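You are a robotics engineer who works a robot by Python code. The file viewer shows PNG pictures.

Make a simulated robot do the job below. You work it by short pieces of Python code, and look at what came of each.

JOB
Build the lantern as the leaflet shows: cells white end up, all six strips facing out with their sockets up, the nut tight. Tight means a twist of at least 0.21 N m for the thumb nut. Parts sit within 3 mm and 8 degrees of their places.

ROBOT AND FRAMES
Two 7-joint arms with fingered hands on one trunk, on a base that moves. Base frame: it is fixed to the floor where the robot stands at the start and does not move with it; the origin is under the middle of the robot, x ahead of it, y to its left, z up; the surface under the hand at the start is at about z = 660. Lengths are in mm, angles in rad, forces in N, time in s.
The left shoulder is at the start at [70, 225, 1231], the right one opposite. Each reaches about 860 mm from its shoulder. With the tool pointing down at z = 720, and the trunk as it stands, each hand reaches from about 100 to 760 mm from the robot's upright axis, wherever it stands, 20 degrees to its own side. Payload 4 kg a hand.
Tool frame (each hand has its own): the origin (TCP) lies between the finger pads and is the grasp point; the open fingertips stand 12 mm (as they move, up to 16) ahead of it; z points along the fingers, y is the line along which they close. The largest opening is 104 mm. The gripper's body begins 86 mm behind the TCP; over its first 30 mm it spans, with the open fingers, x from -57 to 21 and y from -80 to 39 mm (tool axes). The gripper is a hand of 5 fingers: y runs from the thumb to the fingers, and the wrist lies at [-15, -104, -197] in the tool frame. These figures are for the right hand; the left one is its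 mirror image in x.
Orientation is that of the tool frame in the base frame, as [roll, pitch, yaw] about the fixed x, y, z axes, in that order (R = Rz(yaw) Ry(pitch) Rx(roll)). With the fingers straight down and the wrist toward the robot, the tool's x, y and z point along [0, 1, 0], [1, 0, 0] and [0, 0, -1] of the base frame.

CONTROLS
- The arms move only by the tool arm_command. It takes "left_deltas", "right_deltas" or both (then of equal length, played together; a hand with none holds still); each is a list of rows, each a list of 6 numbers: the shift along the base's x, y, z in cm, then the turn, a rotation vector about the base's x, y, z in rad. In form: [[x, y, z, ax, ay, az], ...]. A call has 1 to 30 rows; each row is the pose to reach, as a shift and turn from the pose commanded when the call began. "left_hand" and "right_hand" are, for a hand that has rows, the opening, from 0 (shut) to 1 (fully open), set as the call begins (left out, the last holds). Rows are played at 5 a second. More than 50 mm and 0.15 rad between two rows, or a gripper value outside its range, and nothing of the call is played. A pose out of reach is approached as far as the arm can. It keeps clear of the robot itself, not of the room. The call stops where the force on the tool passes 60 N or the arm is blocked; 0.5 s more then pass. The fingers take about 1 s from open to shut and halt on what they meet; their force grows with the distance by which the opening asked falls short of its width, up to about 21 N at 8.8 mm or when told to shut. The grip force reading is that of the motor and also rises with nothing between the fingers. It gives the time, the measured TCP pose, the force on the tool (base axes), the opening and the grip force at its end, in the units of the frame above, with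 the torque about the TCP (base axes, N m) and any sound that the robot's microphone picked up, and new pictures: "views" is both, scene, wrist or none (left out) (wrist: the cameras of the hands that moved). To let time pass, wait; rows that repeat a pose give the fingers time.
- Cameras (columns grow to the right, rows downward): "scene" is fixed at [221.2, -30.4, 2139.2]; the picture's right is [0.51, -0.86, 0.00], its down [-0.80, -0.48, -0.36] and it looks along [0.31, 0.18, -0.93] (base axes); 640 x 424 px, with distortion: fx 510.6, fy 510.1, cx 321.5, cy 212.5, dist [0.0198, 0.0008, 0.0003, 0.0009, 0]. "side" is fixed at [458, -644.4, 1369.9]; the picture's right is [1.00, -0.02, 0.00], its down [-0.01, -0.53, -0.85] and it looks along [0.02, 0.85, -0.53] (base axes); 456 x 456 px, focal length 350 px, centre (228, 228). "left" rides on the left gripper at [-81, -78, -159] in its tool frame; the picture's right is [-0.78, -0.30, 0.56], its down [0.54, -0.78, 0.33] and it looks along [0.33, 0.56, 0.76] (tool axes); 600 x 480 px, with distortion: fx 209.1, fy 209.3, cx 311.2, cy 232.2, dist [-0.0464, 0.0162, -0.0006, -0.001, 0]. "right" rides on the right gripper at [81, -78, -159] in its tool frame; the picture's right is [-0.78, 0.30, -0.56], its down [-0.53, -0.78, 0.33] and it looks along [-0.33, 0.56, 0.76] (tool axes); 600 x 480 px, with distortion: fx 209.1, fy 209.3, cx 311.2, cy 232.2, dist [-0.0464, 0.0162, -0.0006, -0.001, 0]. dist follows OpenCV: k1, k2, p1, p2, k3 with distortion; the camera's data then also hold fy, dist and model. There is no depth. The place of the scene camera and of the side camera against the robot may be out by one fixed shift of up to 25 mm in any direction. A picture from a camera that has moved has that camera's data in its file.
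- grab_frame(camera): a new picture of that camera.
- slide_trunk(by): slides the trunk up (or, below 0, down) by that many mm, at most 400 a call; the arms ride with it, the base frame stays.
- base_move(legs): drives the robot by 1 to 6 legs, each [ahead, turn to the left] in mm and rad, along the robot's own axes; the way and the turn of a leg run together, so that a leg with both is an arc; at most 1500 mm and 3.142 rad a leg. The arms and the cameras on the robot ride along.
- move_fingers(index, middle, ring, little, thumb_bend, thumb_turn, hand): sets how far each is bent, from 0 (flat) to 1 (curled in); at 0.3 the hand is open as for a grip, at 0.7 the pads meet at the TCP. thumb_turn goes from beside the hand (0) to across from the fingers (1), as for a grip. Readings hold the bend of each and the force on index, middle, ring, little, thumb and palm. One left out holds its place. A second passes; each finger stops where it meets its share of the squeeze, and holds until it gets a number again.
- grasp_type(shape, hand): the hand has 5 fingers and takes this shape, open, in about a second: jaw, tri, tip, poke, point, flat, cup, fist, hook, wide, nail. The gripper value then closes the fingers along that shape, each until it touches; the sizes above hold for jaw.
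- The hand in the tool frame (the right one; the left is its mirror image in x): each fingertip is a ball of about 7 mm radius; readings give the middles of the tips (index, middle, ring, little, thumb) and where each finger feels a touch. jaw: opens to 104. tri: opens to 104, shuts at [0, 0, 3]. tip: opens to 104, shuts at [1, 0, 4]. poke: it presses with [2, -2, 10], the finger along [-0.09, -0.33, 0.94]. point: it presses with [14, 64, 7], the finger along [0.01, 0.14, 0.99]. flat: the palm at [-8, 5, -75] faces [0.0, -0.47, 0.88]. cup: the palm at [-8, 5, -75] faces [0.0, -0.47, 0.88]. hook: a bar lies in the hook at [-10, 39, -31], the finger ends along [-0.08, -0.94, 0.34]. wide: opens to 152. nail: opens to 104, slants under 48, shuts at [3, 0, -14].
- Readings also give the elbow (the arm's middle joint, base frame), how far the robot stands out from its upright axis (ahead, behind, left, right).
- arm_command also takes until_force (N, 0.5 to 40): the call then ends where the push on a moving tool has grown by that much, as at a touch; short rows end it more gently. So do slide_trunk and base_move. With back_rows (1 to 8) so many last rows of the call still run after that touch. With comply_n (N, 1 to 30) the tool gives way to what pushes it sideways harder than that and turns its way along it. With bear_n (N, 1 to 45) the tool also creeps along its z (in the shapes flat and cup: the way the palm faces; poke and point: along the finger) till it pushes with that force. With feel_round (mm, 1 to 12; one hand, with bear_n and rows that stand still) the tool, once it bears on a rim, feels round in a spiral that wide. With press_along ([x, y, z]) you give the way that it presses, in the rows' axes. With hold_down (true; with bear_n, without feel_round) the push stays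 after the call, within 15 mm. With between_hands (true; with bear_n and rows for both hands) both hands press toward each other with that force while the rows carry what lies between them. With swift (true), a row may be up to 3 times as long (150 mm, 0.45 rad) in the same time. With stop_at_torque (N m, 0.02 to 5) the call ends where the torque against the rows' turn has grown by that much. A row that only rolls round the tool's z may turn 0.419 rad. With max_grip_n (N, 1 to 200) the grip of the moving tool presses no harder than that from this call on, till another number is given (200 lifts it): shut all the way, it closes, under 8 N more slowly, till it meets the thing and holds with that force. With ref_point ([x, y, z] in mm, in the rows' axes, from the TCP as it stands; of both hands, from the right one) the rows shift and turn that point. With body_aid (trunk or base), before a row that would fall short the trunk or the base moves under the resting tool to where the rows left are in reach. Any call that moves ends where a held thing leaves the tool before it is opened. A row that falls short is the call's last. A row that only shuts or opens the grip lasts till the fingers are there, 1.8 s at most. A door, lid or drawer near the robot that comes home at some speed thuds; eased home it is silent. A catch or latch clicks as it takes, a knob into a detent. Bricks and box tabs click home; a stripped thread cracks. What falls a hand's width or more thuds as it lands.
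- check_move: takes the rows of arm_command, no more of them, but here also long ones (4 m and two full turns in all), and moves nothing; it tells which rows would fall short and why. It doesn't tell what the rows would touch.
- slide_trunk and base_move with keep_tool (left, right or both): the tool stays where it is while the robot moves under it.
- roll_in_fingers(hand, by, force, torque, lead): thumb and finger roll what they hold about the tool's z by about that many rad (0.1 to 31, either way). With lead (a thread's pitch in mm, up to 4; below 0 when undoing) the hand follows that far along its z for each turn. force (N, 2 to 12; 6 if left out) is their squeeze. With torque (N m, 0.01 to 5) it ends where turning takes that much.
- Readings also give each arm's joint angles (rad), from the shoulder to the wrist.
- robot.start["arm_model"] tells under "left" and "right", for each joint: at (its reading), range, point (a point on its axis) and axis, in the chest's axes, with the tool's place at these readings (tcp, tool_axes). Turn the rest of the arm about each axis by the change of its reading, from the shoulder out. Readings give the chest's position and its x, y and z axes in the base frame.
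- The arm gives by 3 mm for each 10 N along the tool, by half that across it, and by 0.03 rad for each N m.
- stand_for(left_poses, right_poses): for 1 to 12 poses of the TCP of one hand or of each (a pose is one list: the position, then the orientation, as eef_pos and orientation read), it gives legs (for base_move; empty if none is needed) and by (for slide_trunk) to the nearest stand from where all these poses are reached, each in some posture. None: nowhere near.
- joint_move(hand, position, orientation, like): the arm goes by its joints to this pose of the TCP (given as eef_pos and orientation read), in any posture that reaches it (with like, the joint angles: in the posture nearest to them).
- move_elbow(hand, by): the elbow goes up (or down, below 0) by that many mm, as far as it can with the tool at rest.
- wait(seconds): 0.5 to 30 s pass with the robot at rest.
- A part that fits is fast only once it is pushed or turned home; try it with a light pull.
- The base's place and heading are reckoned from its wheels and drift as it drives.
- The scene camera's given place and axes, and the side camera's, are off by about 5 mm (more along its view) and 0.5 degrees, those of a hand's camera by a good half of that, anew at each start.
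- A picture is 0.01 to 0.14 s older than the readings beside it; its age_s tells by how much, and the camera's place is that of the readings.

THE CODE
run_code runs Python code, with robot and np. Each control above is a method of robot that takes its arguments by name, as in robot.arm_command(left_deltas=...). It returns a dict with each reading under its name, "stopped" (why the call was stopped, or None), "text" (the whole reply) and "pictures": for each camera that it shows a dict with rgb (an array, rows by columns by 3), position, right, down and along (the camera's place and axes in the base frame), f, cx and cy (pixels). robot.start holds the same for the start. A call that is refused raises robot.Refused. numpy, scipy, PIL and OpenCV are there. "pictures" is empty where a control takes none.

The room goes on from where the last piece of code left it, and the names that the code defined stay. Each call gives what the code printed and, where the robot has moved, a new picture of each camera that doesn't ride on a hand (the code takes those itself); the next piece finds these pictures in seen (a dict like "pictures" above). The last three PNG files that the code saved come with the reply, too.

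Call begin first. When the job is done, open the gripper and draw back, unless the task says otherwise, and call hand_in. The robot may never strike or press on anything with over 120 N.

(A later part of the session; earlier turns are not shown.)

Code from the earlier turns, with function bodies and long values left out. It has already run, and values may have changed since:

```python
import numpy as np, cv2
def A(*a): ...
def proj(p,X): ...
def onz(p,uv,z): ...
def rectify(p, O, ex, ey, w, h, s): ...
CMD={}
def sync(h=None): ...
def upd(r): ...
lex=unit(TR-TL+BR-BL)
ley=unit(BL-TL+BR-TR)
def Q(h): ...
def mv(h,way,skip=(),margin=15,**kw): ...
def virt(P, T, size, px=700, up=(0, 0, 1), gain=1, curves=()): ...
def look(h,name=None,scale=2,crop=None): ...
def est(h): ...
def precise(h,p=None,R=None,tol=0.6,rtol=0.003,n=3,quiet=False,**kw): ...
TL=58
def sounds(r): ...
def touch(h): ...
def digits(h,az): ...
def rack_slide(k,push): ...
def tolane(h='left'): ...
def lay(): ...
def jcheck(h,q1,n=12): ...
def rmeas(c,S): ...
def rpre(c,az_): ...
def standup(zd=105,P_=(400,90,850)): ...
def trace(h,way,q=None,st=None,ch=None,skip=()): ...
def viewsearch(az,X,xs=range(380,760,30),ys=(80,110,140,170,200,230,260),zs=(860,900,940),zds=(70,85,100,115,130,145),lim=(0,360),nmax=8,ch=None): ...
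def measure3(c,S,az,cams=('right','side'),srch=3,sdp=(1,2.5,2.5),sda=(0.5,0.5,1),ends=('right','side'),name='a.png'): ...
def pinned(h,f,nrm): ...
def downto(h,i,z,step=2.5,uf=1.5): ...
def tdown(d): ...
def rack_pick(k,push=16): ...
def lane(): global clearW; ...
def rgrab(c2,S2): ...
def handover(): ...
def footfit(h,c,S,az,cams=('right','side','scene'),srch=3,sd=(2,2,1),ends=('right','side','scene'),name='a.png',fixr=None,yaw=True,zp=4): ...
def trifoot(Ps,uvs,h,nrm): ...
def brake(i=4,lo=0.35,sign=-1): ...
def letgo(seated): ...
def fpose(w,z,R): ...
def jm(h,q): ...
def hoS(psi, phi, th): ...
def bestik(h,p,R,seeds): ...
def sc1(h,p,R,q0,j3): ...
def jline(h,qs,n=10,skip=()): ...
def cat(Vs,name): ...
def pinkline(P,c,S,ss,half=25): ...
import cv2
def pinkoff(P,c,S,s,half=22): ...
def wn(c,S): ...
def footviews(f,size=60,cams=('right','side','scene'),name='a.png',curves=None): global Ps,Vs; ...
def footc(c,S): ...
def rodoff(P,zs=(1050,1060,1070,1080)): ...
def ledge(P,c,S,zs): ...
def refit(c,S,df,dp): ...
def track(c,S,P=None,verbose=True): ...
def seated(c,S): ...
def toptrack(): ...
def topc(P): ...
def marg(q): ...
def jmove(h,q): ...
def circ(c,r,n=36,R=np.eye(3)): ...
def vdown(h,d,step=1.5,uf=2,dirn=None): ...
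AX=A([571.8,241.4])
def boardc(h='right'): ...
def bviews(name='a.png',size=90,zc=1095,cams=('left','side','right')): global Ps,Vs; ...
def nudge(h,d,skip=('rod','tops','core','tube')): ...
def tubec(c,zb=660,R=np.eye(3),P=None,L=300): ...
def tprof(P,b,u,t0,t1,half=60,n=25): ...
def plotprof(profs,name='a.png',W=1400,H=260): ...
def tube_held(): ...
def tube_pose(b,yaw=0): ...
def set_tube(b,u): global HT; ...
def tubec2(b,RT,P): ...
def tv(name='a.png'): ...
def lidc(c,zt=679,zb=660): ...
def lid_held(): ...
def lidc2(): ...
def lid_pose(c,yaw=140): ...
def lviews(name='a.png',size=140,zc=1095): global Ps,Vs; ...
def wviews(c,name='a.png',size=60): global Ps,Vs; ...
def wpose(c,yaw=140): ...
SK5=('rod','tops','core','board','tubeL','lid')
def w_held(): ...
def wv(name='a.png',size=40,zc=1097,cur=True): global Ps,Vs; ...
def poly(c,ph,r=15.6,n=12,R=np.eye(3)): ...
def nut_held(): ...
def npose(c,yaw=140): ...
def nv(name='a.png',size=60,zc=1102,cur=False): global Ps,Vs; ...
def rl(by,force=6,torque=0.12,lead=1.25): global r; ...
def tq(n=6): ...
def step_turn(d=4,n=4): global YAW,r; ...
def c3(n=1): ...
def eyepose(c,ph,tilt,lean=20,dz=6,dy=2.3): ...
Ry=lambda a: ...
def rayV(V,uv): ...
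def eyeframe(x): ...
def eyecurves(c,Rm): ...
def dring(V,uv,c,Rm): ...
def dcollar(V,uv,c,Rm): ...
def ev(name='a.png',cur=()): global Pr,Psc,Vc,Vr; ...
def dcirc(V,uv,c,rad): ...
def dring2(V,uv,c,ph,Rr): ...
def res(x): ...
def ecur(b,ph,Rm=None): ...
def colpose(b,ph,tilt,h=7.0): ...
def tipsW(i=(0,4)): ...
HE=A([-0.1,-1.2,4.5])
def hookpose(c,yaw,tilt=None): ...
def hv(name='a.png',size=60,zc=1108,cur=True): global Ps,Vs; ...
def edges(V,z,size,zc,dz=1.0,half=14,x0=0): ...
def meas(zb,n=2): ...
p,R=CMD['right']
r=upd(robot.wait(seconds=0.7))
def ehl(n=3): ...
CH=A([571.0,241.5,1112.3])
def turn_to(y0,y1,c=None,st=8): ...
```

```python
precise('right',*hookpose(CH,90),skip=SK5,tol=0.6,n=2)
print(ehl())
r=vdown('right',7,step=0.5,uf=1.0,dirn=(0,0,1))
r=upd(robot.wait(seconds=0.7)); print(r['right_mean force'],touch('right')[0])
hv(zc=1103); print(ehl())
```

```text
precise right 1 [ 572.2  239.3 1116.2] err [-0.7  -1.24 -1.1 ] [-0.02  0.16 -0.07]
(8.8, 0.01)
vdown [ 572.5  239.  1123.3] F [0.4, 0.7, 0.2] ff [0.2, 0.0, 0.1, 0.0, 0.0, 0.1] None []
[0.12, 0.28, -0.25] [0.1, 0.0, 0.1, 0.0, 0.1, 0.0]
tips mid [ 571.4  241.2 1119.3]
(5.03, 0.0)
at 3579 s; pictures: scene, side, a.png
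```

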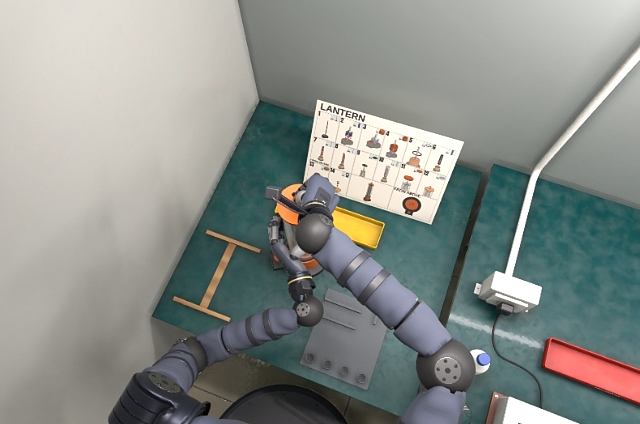

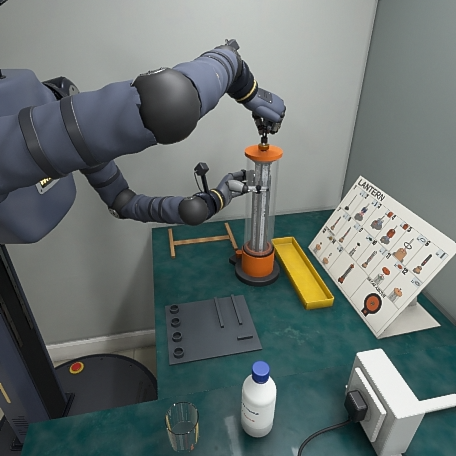

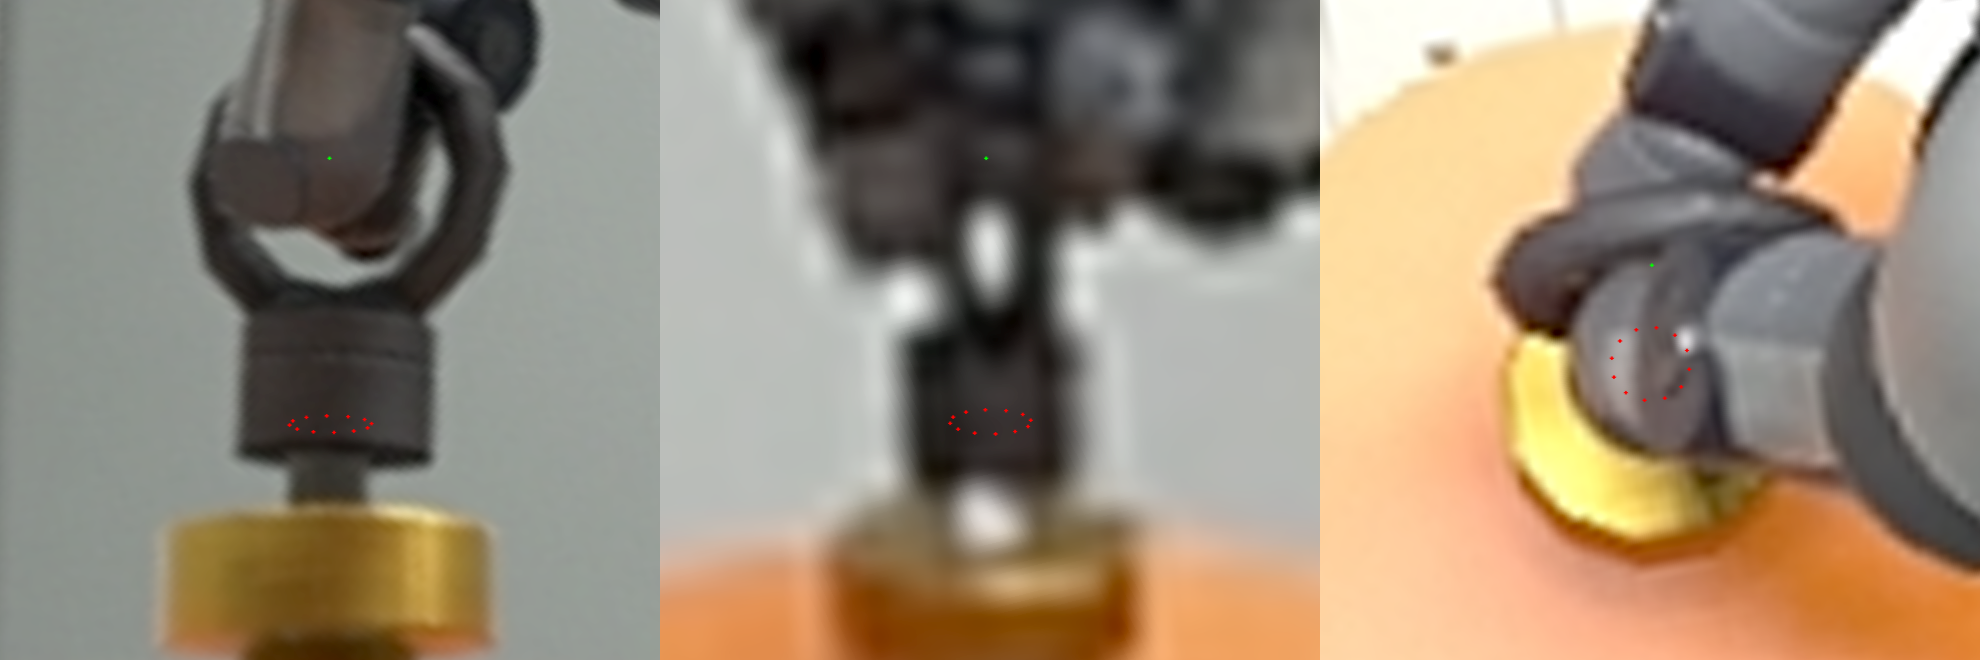

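```python
YAW=turn_to(90,142,c=A([570.6,242.2,1117.5]),st=13)
p,R=hookpose(A([570.6,242.0,1112.5]),142)
r=mv('right',[(p,R)],skip=SK5,step=1,hold=2)
print('rest',ehl())
hv('b.png',zc=1103)
for y0,y1 in ((142,118),(118,100),(100,85),(85,70)):
    YAW=turn_to(y0,y1,st=12); print(ehl())
hv(zc=1103)
```

```text
yaw 103 [-0.04 -0.04 -0.1 ] [0.02, 0.0, 0.03] 0.1 0.0 []
yaw 116 [-0.4   0.42  0.51] [0.01, 0.0, -0.01] 0.1 0.0 []
yaw 129 [-0.13 -0.02  0.29] [0.0, 0.03, 0.0] 0.0 0.0 []
yaw 142 [ 0.05 -0.25 -0.53] [0.03, 0.0, 0.0] 0.0 0.0 []
R t=3584 p [573.0, 243.7, 1117.0] F [0.4, 0.0, 0.4] T [0.0, 0.0, 0.01] gap 0.1 grip 4.2 ff [0.1, 0.1, 0.0, 0.1, 0.0, 0.0]  
rest (8.8, 0.01)
tips mid [ 571.1  243.6 1113.1]
yaw 130 [ 0.04 -0.25 -0.36] [0.03, -0.04, -0.02] 0.0 0.0 []
yaw 118 [0.38 0.   0.26] [-0.02, 0.03, 0.0] 0.1 0.0 []
(8.69, 0.01)
yaw 109 [ 0.43 -0.3  -0.26] [-0.02, 0.02, 0.0] 0.0 0.1 []
yaw 100 [-0.13  0.09 -0.19] [-0.01, 0.0, 0.0] 0.1 0.1 []
(8.81, 0.0)
yaw 92 [-0.07 -0.37  0.15] [0.01, -0.02, 0.0] 0.0 0.1 []
yaw 85 [ 0.01 -0.36 -0.08] [-0.01, -0.05, -0.01] 0.1 0.0 []
(8.74, 0.03)
yaw 78 [0.07 0.35 0.38] [-0.03, 0.01, -0.02] 0.0 0.0 []
yaw 70 [-0.03 -0.19  0.18] [0.02, 0.03, 0.02] 0.0 0.0 []
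(8.65, 0.02)
tips mid [ 570.3  241.4 1113.6]
at 3592 s; pictures: scene, side, b.png, a.png
```

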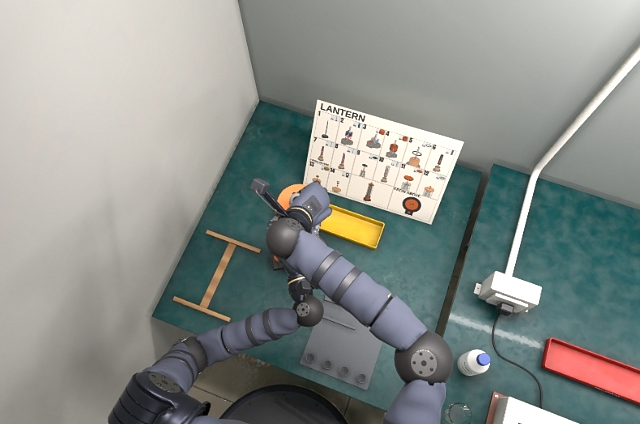

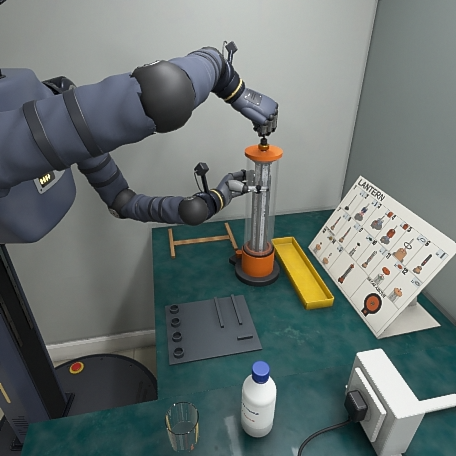

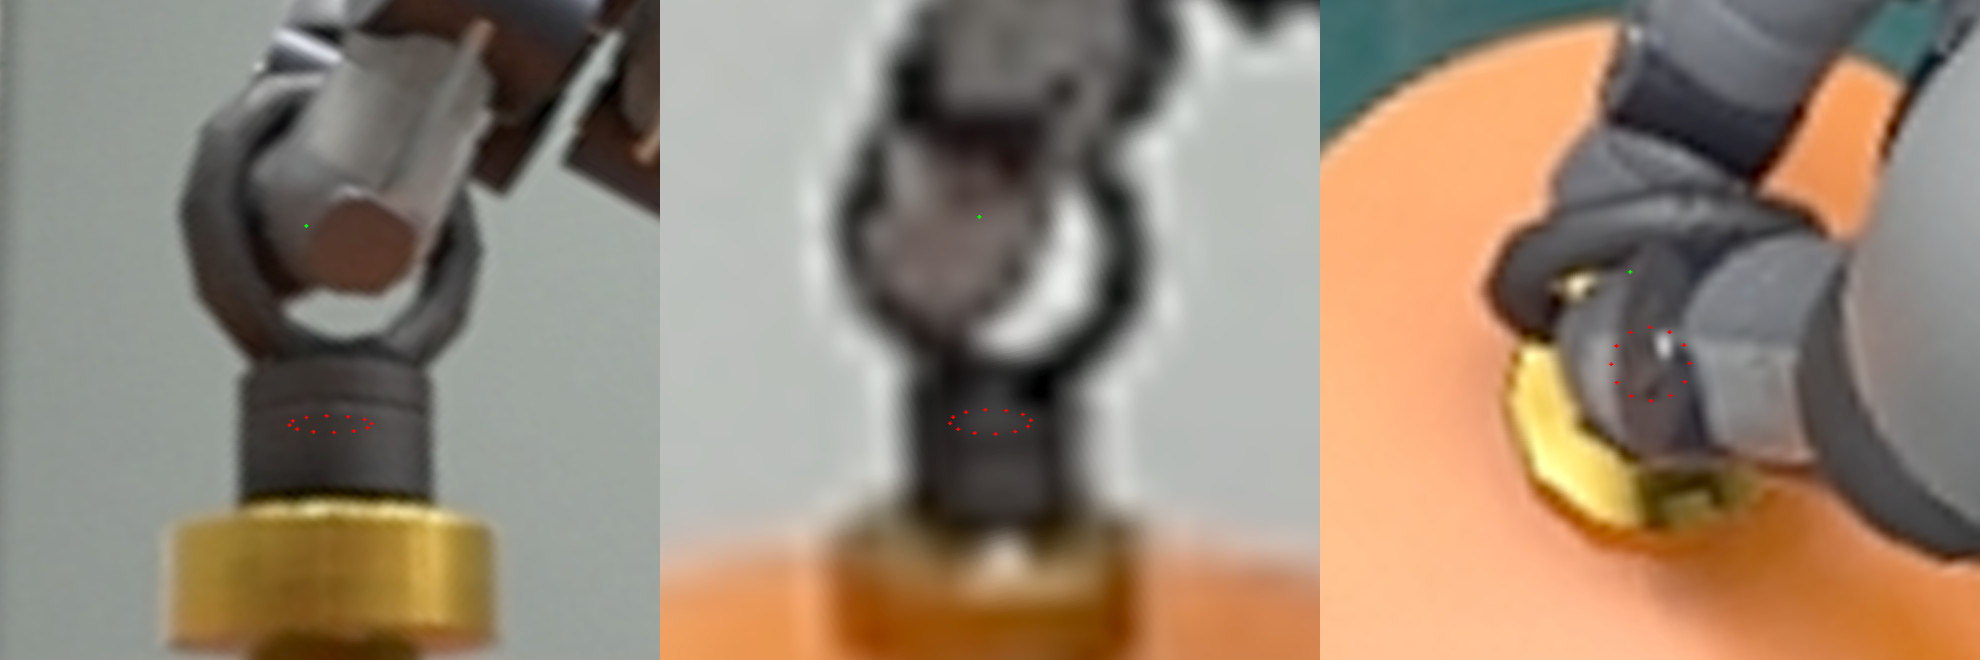

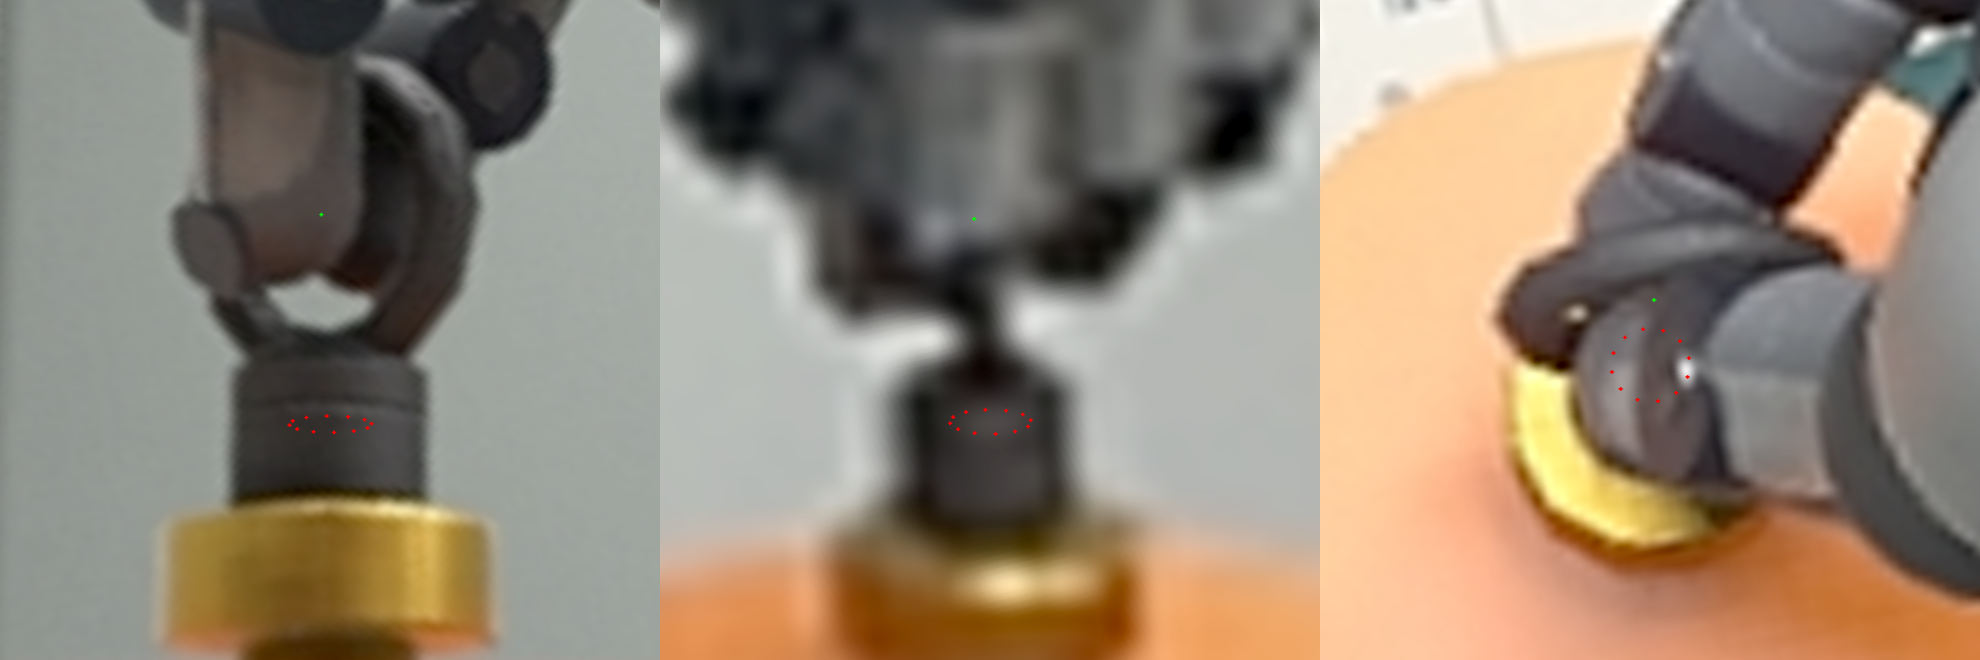

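```python
r=vdown('right',4.5,step=0.4,uf=1.2,dirn=(0,0,1))
r=upd(robot.wait(seconds=0.7)); print(r['right_mean force'],touch('right')[0])
hv(zc=1103); print(ehl())
```

```text
vdown [ 572.   239.3 1122.1] F [0.8, -0.7, -0.4] ff [0.0, 0.0, 0.0, 0.0, 0.1, 0.1] None []
[0.11, -0.17, -0.22] [0.0, 0.0, 0.0, 0.1, 0.0, 0.0]
tips mid [ 571.6  241.6 1118.2]
(4.38, 0.02)
at 3596 s; pictures: scene, side, a.png
```

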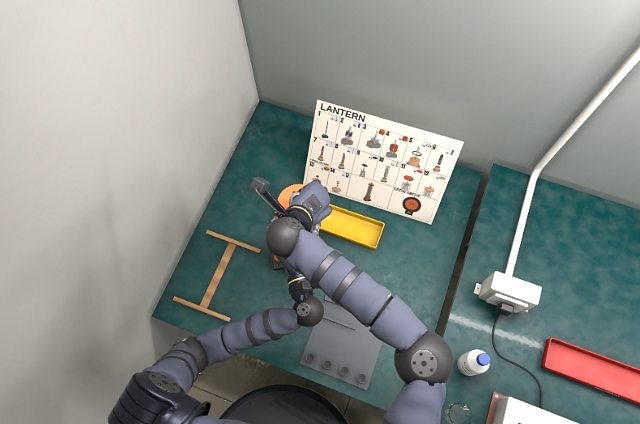

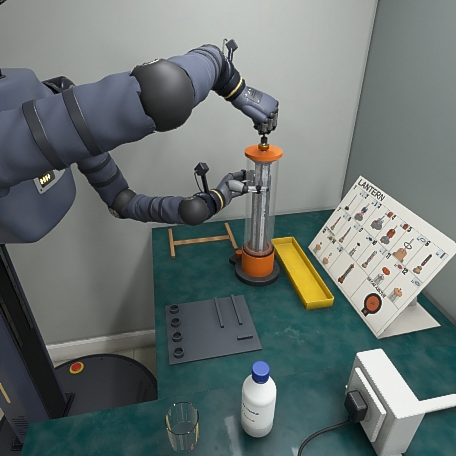

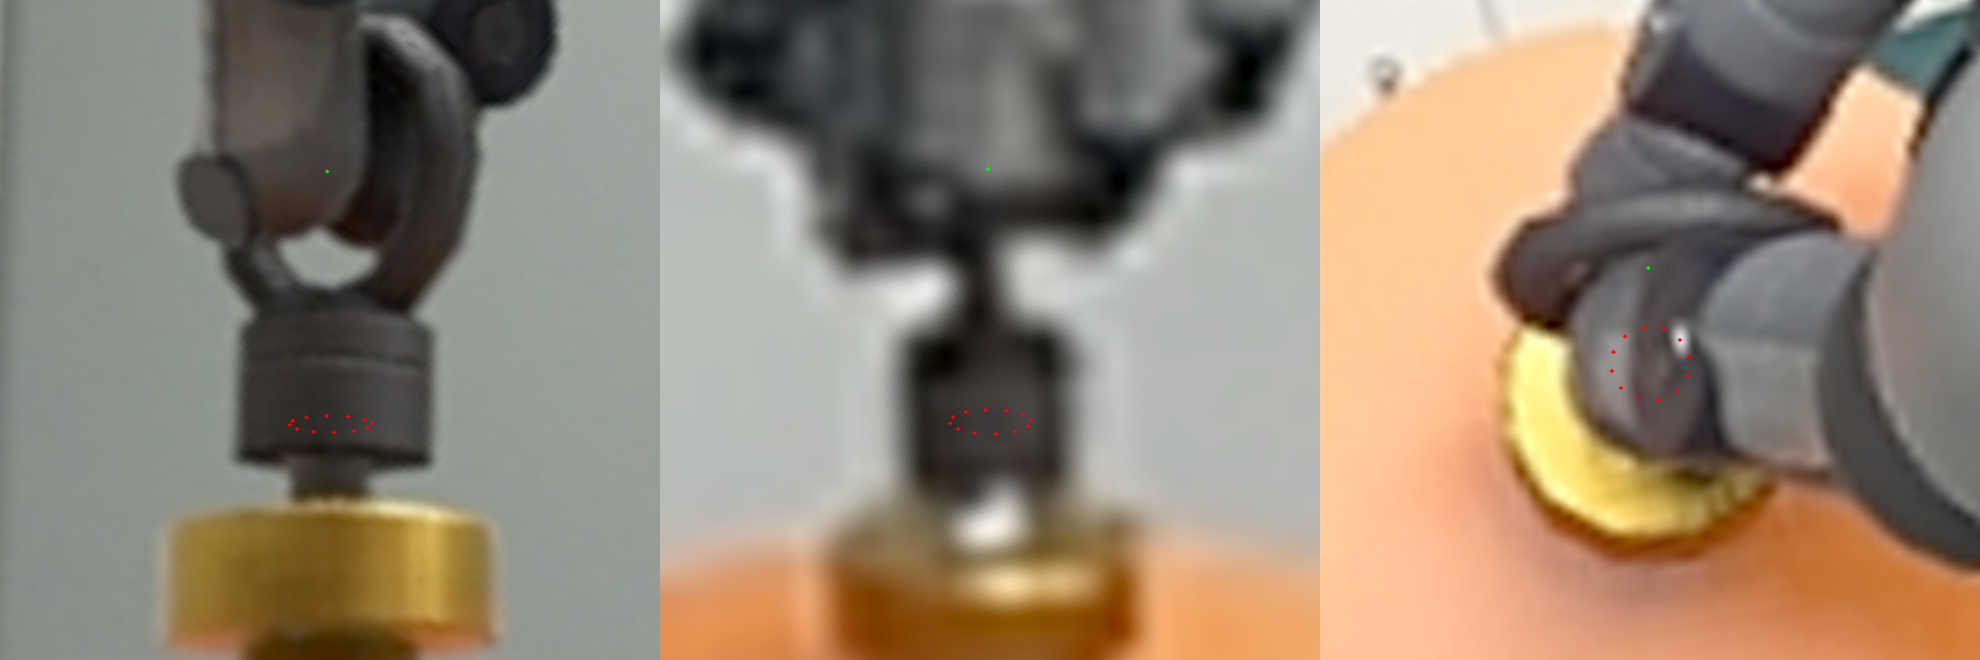

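```python
YAW=turn_to(70,140,c=A([570.8,242.0,1117.5]),st=14)
p,R=hookpose(A([571.0,241.6,1111.5]),140)
r=mv('right',[(p,R)],skip=SK5,step=1,hold=2)
precise('right',p,R,skip=SK5,tol=0.5)
print('rest',ehl())
r=vdown('right',6,step=0.4,uf=1.8)
r=upd(robot.wait(seconds=0.7)); print(r['right_mean force'],touch('right'))
hv(zc=1103); print(ehl())
```

```text
yaw 84 [-0.07  0.61 -0.17] [-0.01, 0.01, -0.02] 0.1 0.1 []
yaw 98 [0.12 0.26 0.18] [0.01, -0.01, 0.02] 0.0 0.0 []
yaw 112 [-0.17  0.29 -0.25] [0.01, 0.0, 0.02] 0.0 0.0 []
yaw 126 [-0.04 -0.05  0.2 ] [-0.01, -0.05, 0.02] 0.1 0.1 []
yaw 140 [-0.02  0.06  0.08] [0.01, 0.01, 0.01] 0.0 0.0 []
R t=3604 p [572.2, 242.2, 1115.2] F [0.4, -0.4, 0.2] T [-0.01, 0.01, 0.02] gap 0.1 grip 3.8 ff [0.1, 0.0, 0.0, 0.1, 0.1, 0.1]  
precise right 2 [ 573.4  241.1 1115.4] err [-0.55 -0.09  0.54] [-0.04  0.04 -0.11]
rest (8.77, 0.01)
vdown [ 573.5  241.3 1111.1] F [-0.6, 0.0, 1.3] ff [0.0, 0.1, 0.0, 0.0, 0.0, 0.0] stopped in row 15 (right hand): the force on the tool changed by as much as was asked; the commanded pose now lies on the row's line, as far along as the tool got []
[-0.22, -0.58, 1.03] [[0.0, 0.1, 0.0, 0.0, 0.0, 0.1], [[1.0, 5.8, 4.6], [-8.0, -3.5, -54.5], [-24.9, -4.6, -61.8], [-38.0, -6.7, -67.9], [-2.0, -8.1, 4.0]], [None, None, None, None, [-6.8, -26.2, 10.5]]]
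tips mid [ 571.   241.8 1107.2]
(12.47, 0.0)
at 3610 s; pictures: scene, side, a.png
```

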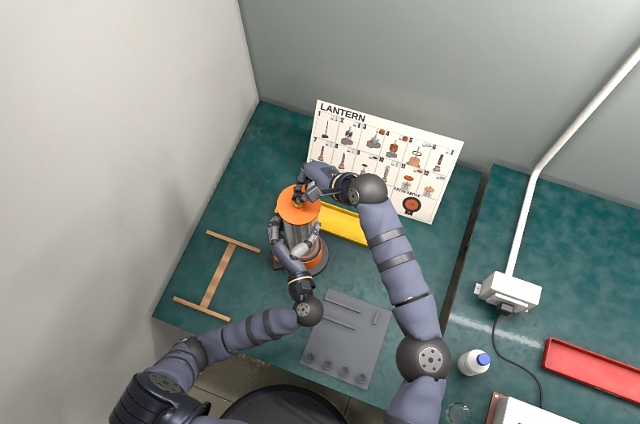

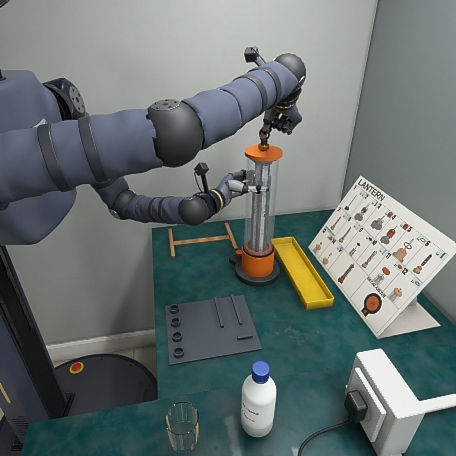

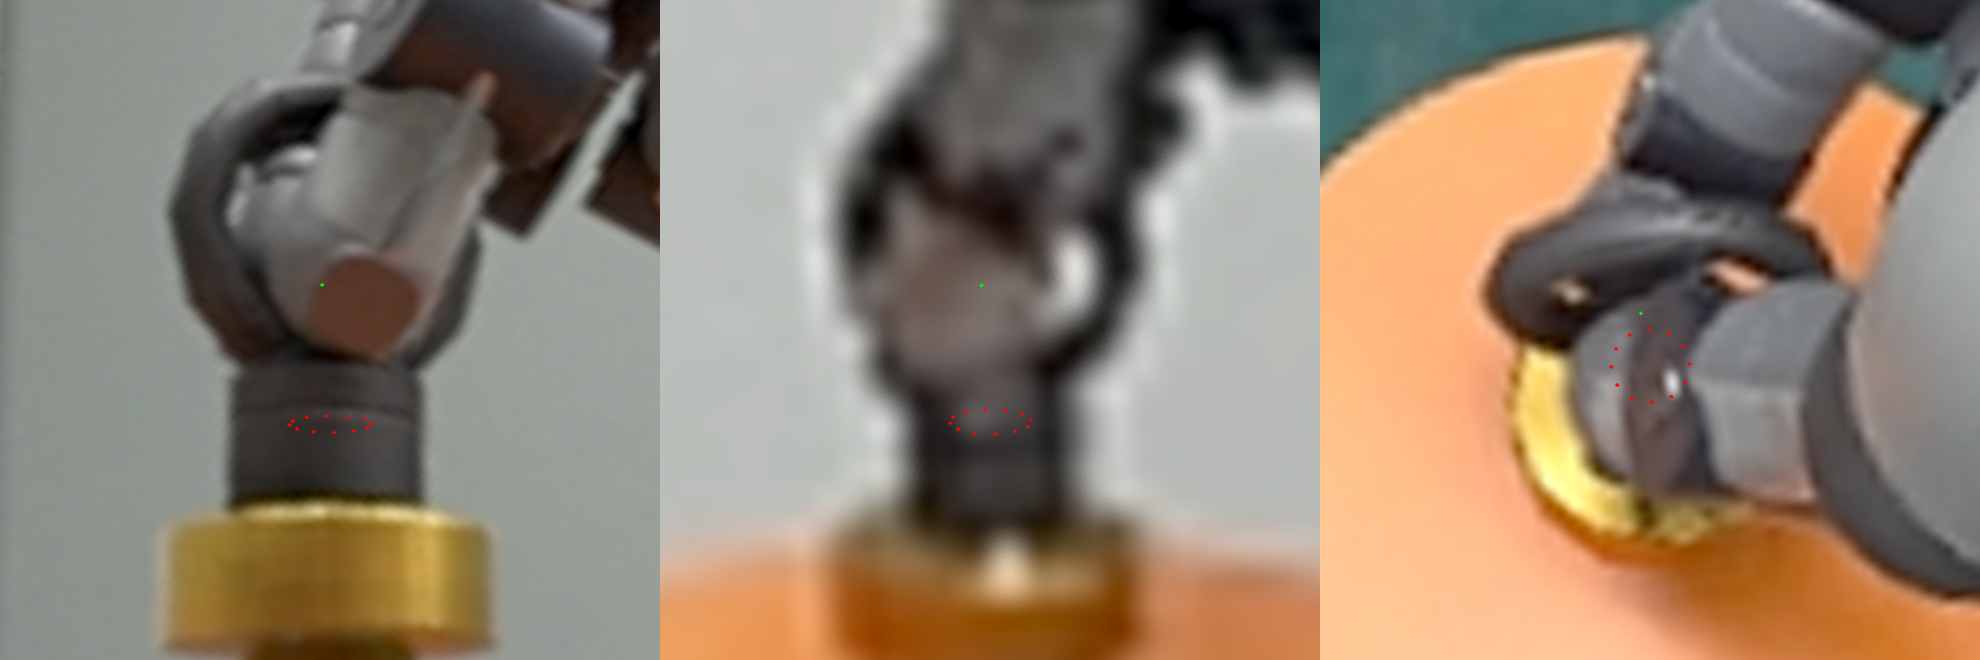

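```python
def ehl(n=2):
    o=[]
    for i in range(n):
        V=virt(look('left'),A([*AX,1095]),40,px=800); im=V['rgb'].astype(float)
        g=im.mean(2)[:,300:500].mean(1); y=(im[...,0]-im[...,2])[:,300:500].mean(1)
        dy=np.gradient(cv2.GaussianBlur(y[None],(0,0),3)[0]); j0=480+int(np.argmax(dy[480:620])); w=np.clip(dy[j0-15:j0+16],0,None); tn=j0-15+(w*np.arange(31)).sum()/w.sum()
        a,b=int(tn-20.6*10),int(tn-20.6*5.5)
        gs=cv2.GaussianBlur(g[None],(0,0),3)[0]-cv2.GaussianBlur(g[None],(0,0),15)[0]
        i0=a+int(np.argmin(gs[a:b])); w=np.clip(-gs[i0-10:i0+11],0,None); gr=i0-10+(w*np.arange(21)).sum()/w.sum()
        o.append((tn-gr)/20/1.03)
    return round(float(np.mean(o)),2),round(float(np.std(o)),2)
print(ehl())
def press_turn(deg,n=8,bear=3.0,tq_=0.15):
    sync('right'); p,R=CMD['right']; ref=R@HE
    rows=[[0,0,0,0,0,-np.radians(deg)*(i+1)/n] for i in range(n)]; rows+=[rows[-1]]
    r=robot.arm_command(right_deltas=rows,ref_point=[float(x) for x in ref],bear_n=bear,press_along=[0,0,-1],stop_at_torque=tq_)
    upd(r); sync('right'); pe,Re=est('right')
    print('yaw %.0f'%np.degrees(np.arctan2(Re[1,0],Re[0,0])),(pe+Re@HE).round(1),r['right_ft_force'],r['right_wrist_torque'],r['right_finger forces'],r['stopped'],sounds(r),ehl())
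    return r
for k in range(3):
    r=press_turn(23,n=7)
    if r['stopped']: break
hv(zc=1103)
```

```text
(8.58, 0.01)
yaw 117 [ 569.6  241.4 1106.8] [-0.8, -0.4, 2.5] [-0.03, -0.01, 0.02] [0.1, 0.1, 0.0, 0.0, 0.0, 0.1] None [] (8.35, 0.0)
yaw 94 [ 569.9  242.2 1107.4] [-0.9, -0.4, 2.9] [0.01, 0.01, -0.01] [0.1, 0.1, 0.0, 0.1, 0.1, 0.0] None [] (8.28, 0.02)
yaw 71 [ 569.5  241.4 1106.9] [-0.6, -0.9, 3.6] [-0.02, 0.04, 0.0] [0.1, 0.1, 0.1, 0.0, 0.0, 0.0] None [] (8.21, 0.01)
tips mid [ 569.5  241.4 1106.9]
at 3615 s; pictures: scene, side, a.png
```

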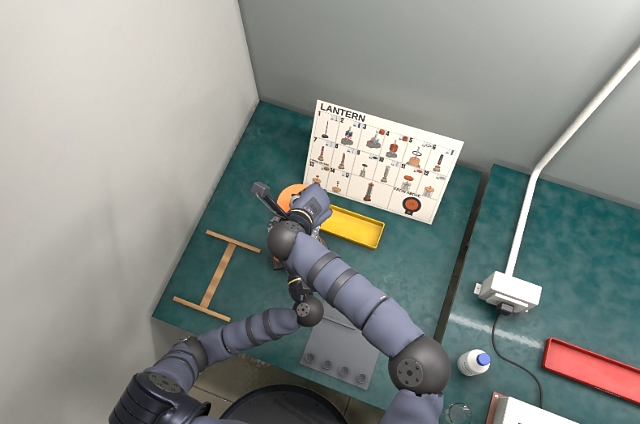

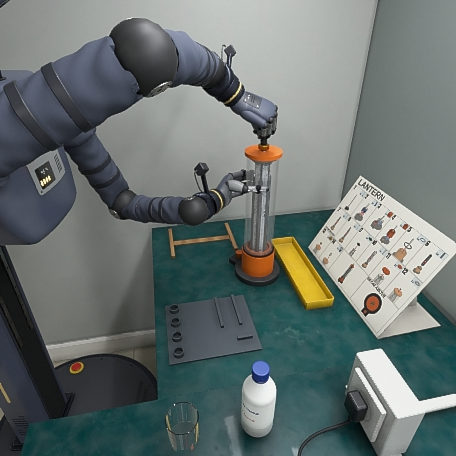

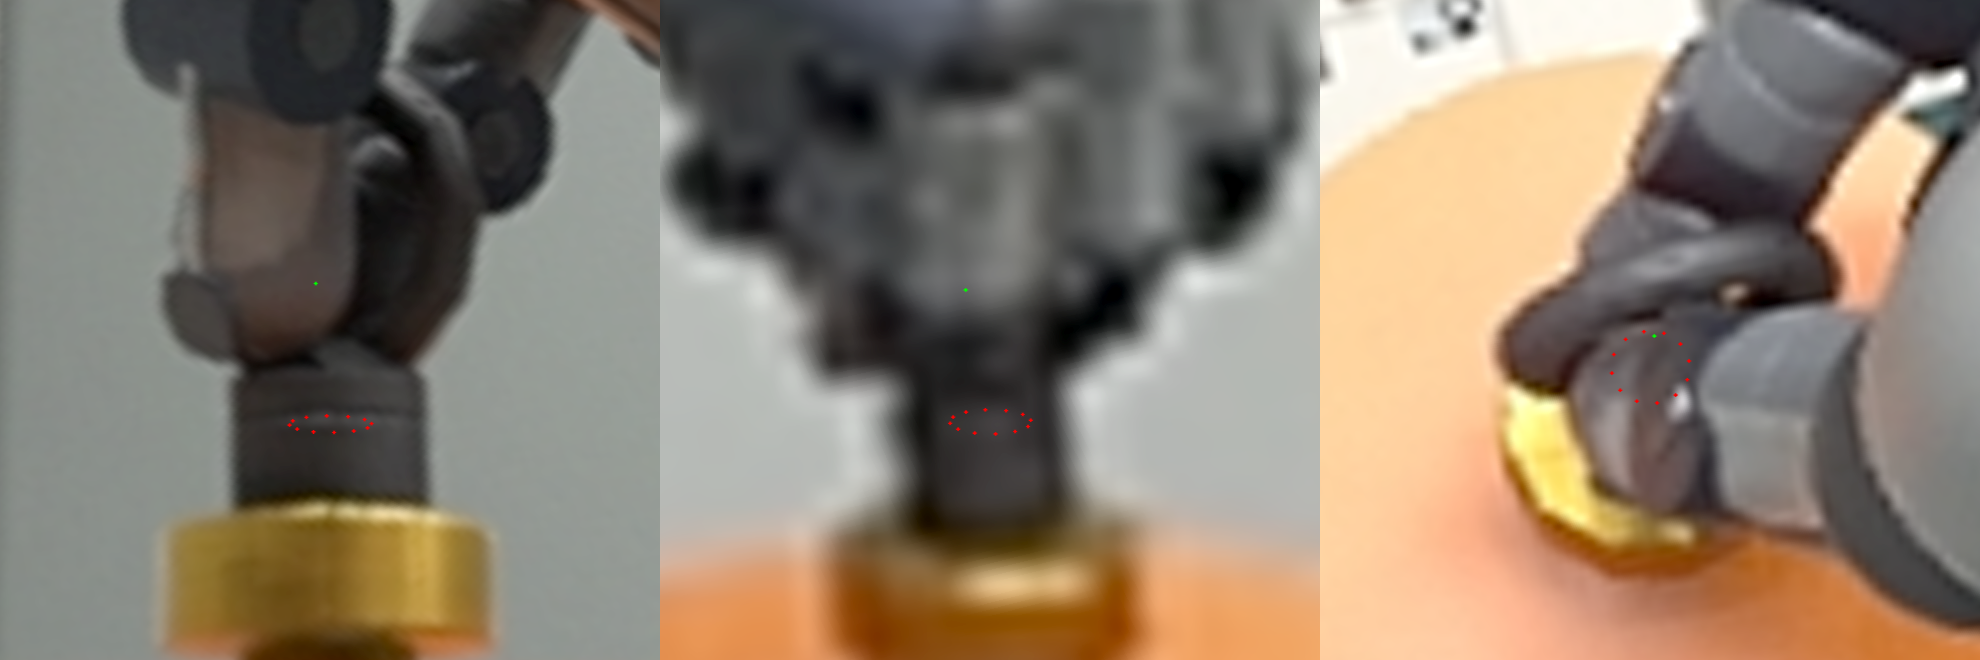

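```python
sync('right'); print(Q('right'))
precise('right',*hookpose(A([571.0,241.4,1110.5]),71),skip=SK5,tol=0.6,n=2)
print(ehl())
r=vdown('right',7,step=0.4,uf=1.2,dirn=(0,0,1))
r=upd(robot.wait(seconds=0.7)); print(r['right_mean force'],touch('right')[0])
hv(zc=1103); print(ehl())
```

```text
[ 2.028 -0.234 -1.85   1.255  1.306 -1.107  2.161]
precise right 1 [ 571.4  239.  1114.4] err [ 0.17 -0.85 -0.27] [ 0.21  0.35 -0.11]
(8.85, 0.02)
vdown [ 571.7  237.4 1123. ] F [-0.1, -0.4, -0.2] ff [0.1, 0.1, 0.1, 0.0, 0.0, 0.0] None []
[-0.37, -0.06, -0.1] [0.0, 0.0, 0.1, 0.0, 0.1, 0.0]
tips mid [ 571.1  239.9 1119. ]
(6.35, 0.0)
at 3622 s; pictures: scene, side, a.png
```

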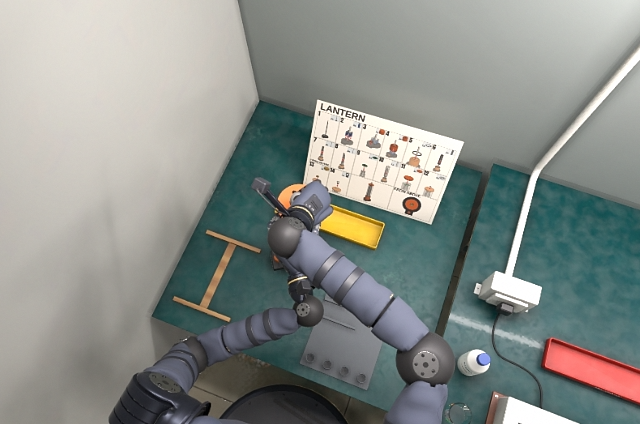

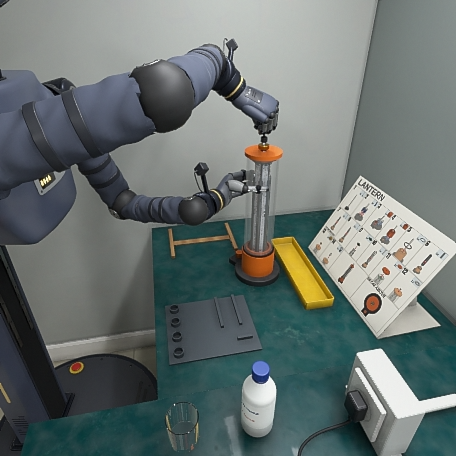

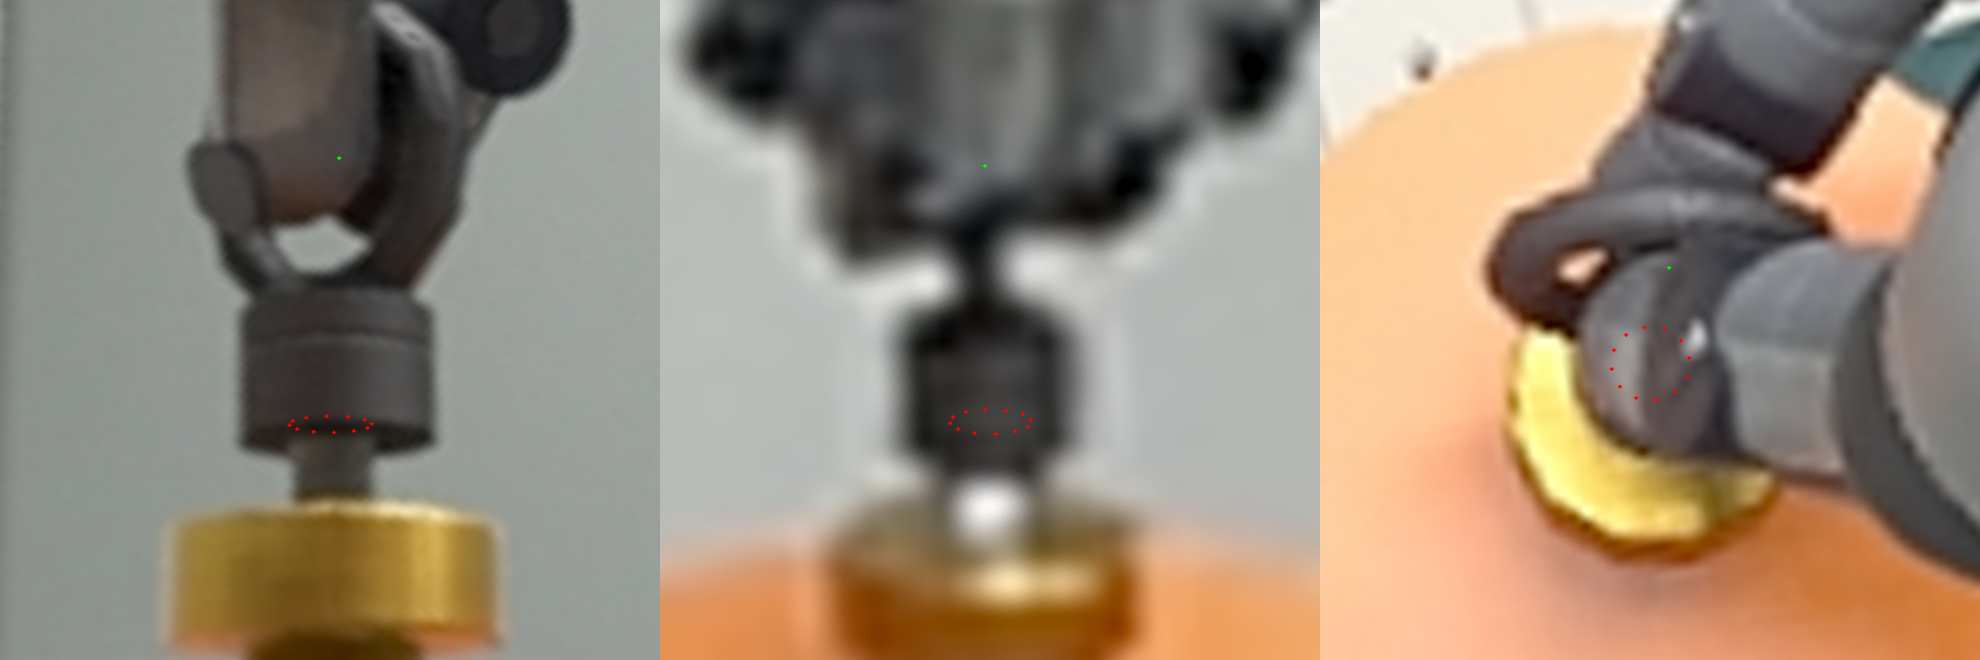

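```python
from PIL import Image
Pl=look('left'); Pr=look('right')
im=np.hstack([Pl['rgb'],Pr['rgb']]); Image.fromarray(im).resize((1800,720),Image.LANCZOS).save('a.png')
import glob,os
print([ (f,os.path.getsize(f)//1000) for f in sorted(glob.glob('*.png'),key=os.path.getmtime)][:80])
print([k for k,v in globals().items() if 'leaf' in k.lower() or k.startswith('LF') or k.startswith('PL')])
```

```text
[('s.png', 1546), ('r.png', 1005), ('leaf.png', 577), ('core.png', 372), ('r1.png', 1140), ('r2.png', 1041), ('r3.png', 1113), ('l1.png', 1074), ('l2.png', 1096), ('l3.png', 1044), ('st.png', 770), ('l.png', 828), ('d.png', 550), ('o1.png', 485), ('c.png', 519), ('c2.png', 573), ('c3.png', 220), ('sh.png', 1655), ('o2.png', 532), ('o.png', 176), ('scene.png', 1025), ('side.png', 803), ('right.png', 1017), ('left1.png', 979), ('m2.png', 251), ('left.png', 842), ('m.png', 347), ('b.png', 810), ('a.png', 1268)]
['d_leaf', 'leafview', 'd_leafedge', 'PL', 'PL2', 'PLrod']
at 3622 s; pictures: a.png
```

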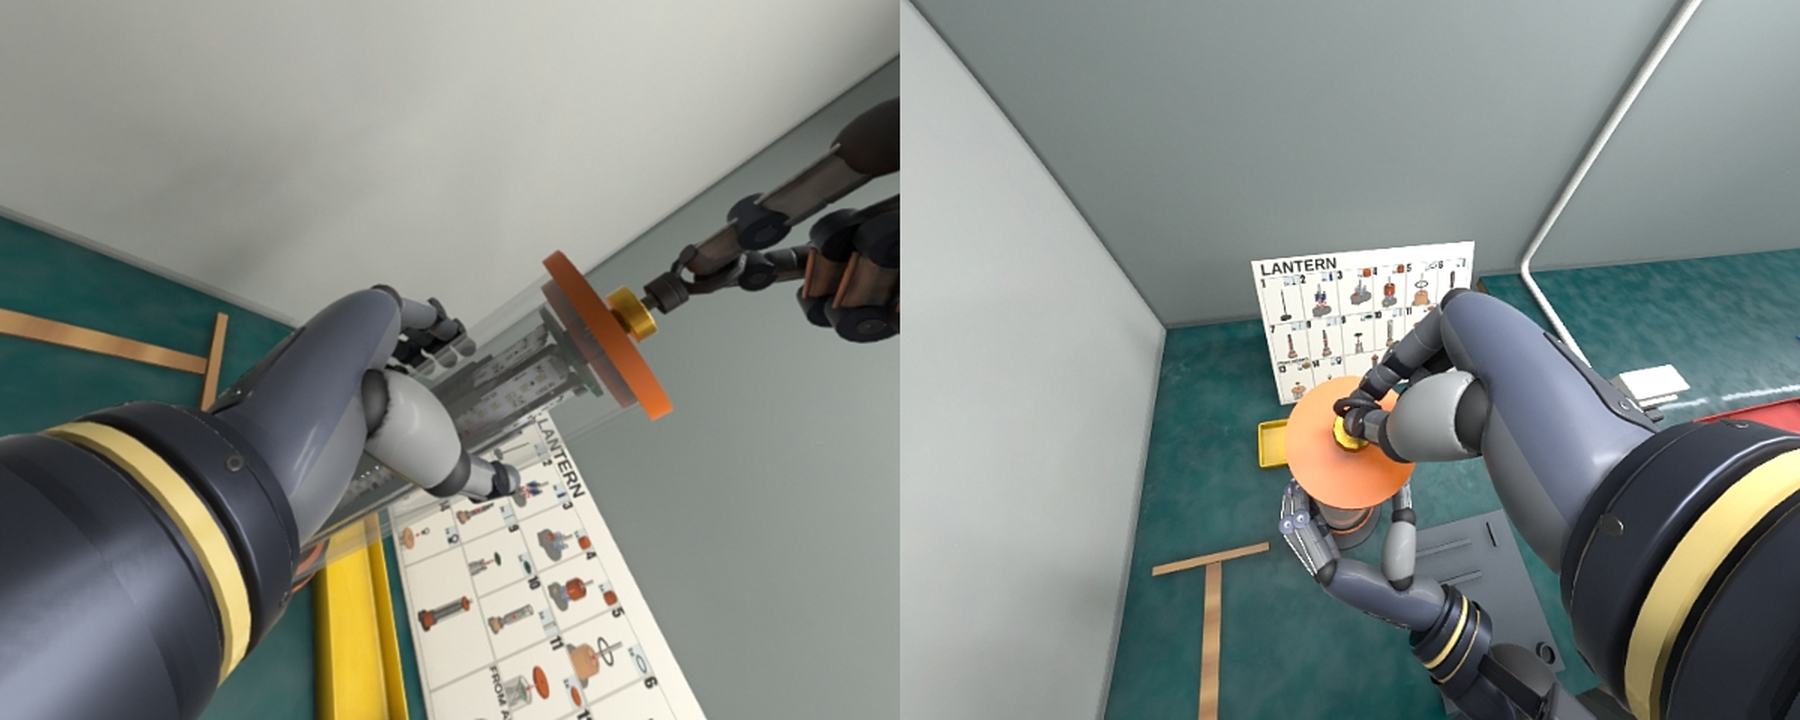

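```python
# find stored pictures and rank by closeness to the leaflet
pics=[]
def walk(name,v,depth=0):
    if isinstance(v,dict) and 'rgb' in v and 'position' in v and 'along' in v: pics.append((name,v)); return
    if depth>=2: return
    if isinstance(v,dict):
        for k,x in list(v.items())[:200]: walk(f'{name}[{k!r}]',x,depth+1)
    elif isinstance(v,(list,tuple)):
        for i,x in enumerate(v[:200]): walk(f'{name}[{i}]',x,depth+1)
for k,v in list(globals().items()):
    if k not in ('pics',) and not k.startswith('_'): walk(k,v)
print(len(pics))
p14=onz(Pl,(410/1.5,538/1.5),690); print(p14)
o=[]
for n,P in pics:
    if P['rgb'].shape[:2]!=(480,600): continue
    try: u=proj(P,A([p14]))[0]
    except Exception: continue
    d=np.linalg.norm(P['position']-p14)
    if 20<u[0]<580 and 20<u[1]<460 and (p14-P['position'])@P['along']>0: o.append((round(d),n,u.round()))
o.sort(key=lambda t:t[0]); print(o[:25])
```

```text
268
[799.405 265.977 690.   ]
[(329, 'Pv', array([348., 231.])), (338, 'W[24]', array([401., 326.])), (339, 'VIEWS[54]', array([401., 327.])), (365, 'BV[1]', array([267.,  23.])), (393, 'BV[0]', array([308.,  47.])), (411, 'KV[0]', array([325.,  68.])), (414, 'VIEWS[2]', array([112., 214.])), (414, 'vs[1]', array([112., 214.])), (415, 'ALL[2]', array([115., 215.])), (424, 'Pr_', array([370., 197.])), (457, 'ALL[17]', array([335., 250.])), (458, 'VIEWS[17]', array([335., 248.])), (458, 'W[7]', array([335., 248.])), (482, 'Pr2_', array([294.,  90.])), (485, 'VIEWS[56]', array([445., 262.])), (485, 'vs[24]', array([445., 262.])), (489, 'Pprev', array([313., 216.])), (498, 'ALL[14]', array([384., 153.])), (498, 'ALL[15]', array([258., 202.])), (500, 'ALL[12]', array([376., 121.])), (500, 'W[5]', array([259., 201.])), (501, 'VIEWS[14]', array([384., 152.])),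 (501, 'VIEWS[15]', array([259., 201.])), (501, 'W[4]', array([384., 151.])), (503, 'VIEWS[12]', array([376., 120.]))]
at 3622 s; pictures: none, as the robot has not moved
```

View leaf.png

```text
The path leaf.png is not an absolute path, it should start with `/`. Maybe you meant /leaf.png?
```

```python
print(TL,lex,ley)
PD=dict(pics)
ims=[]
for n in ('Pv','W[24]','BV[1]','KV[0]','VIEWS[2]'):
    im=rectify(PD[n],TL+lex*(-5)+ley*190,lex,ley,420,150,4.4); ims.append(np.ascontiguousarray(im))
Image.fromarray(np.vstack(ims[:3])).save('a.png'); Image.fromarray(np.vstack(ims[3:])).save('b.png')
```

```text
58 [ 0.218 -0.976 -0.001] [-0.496 -0.103 -0.862]
at 3622 s; pictures: a.png, b.png
```

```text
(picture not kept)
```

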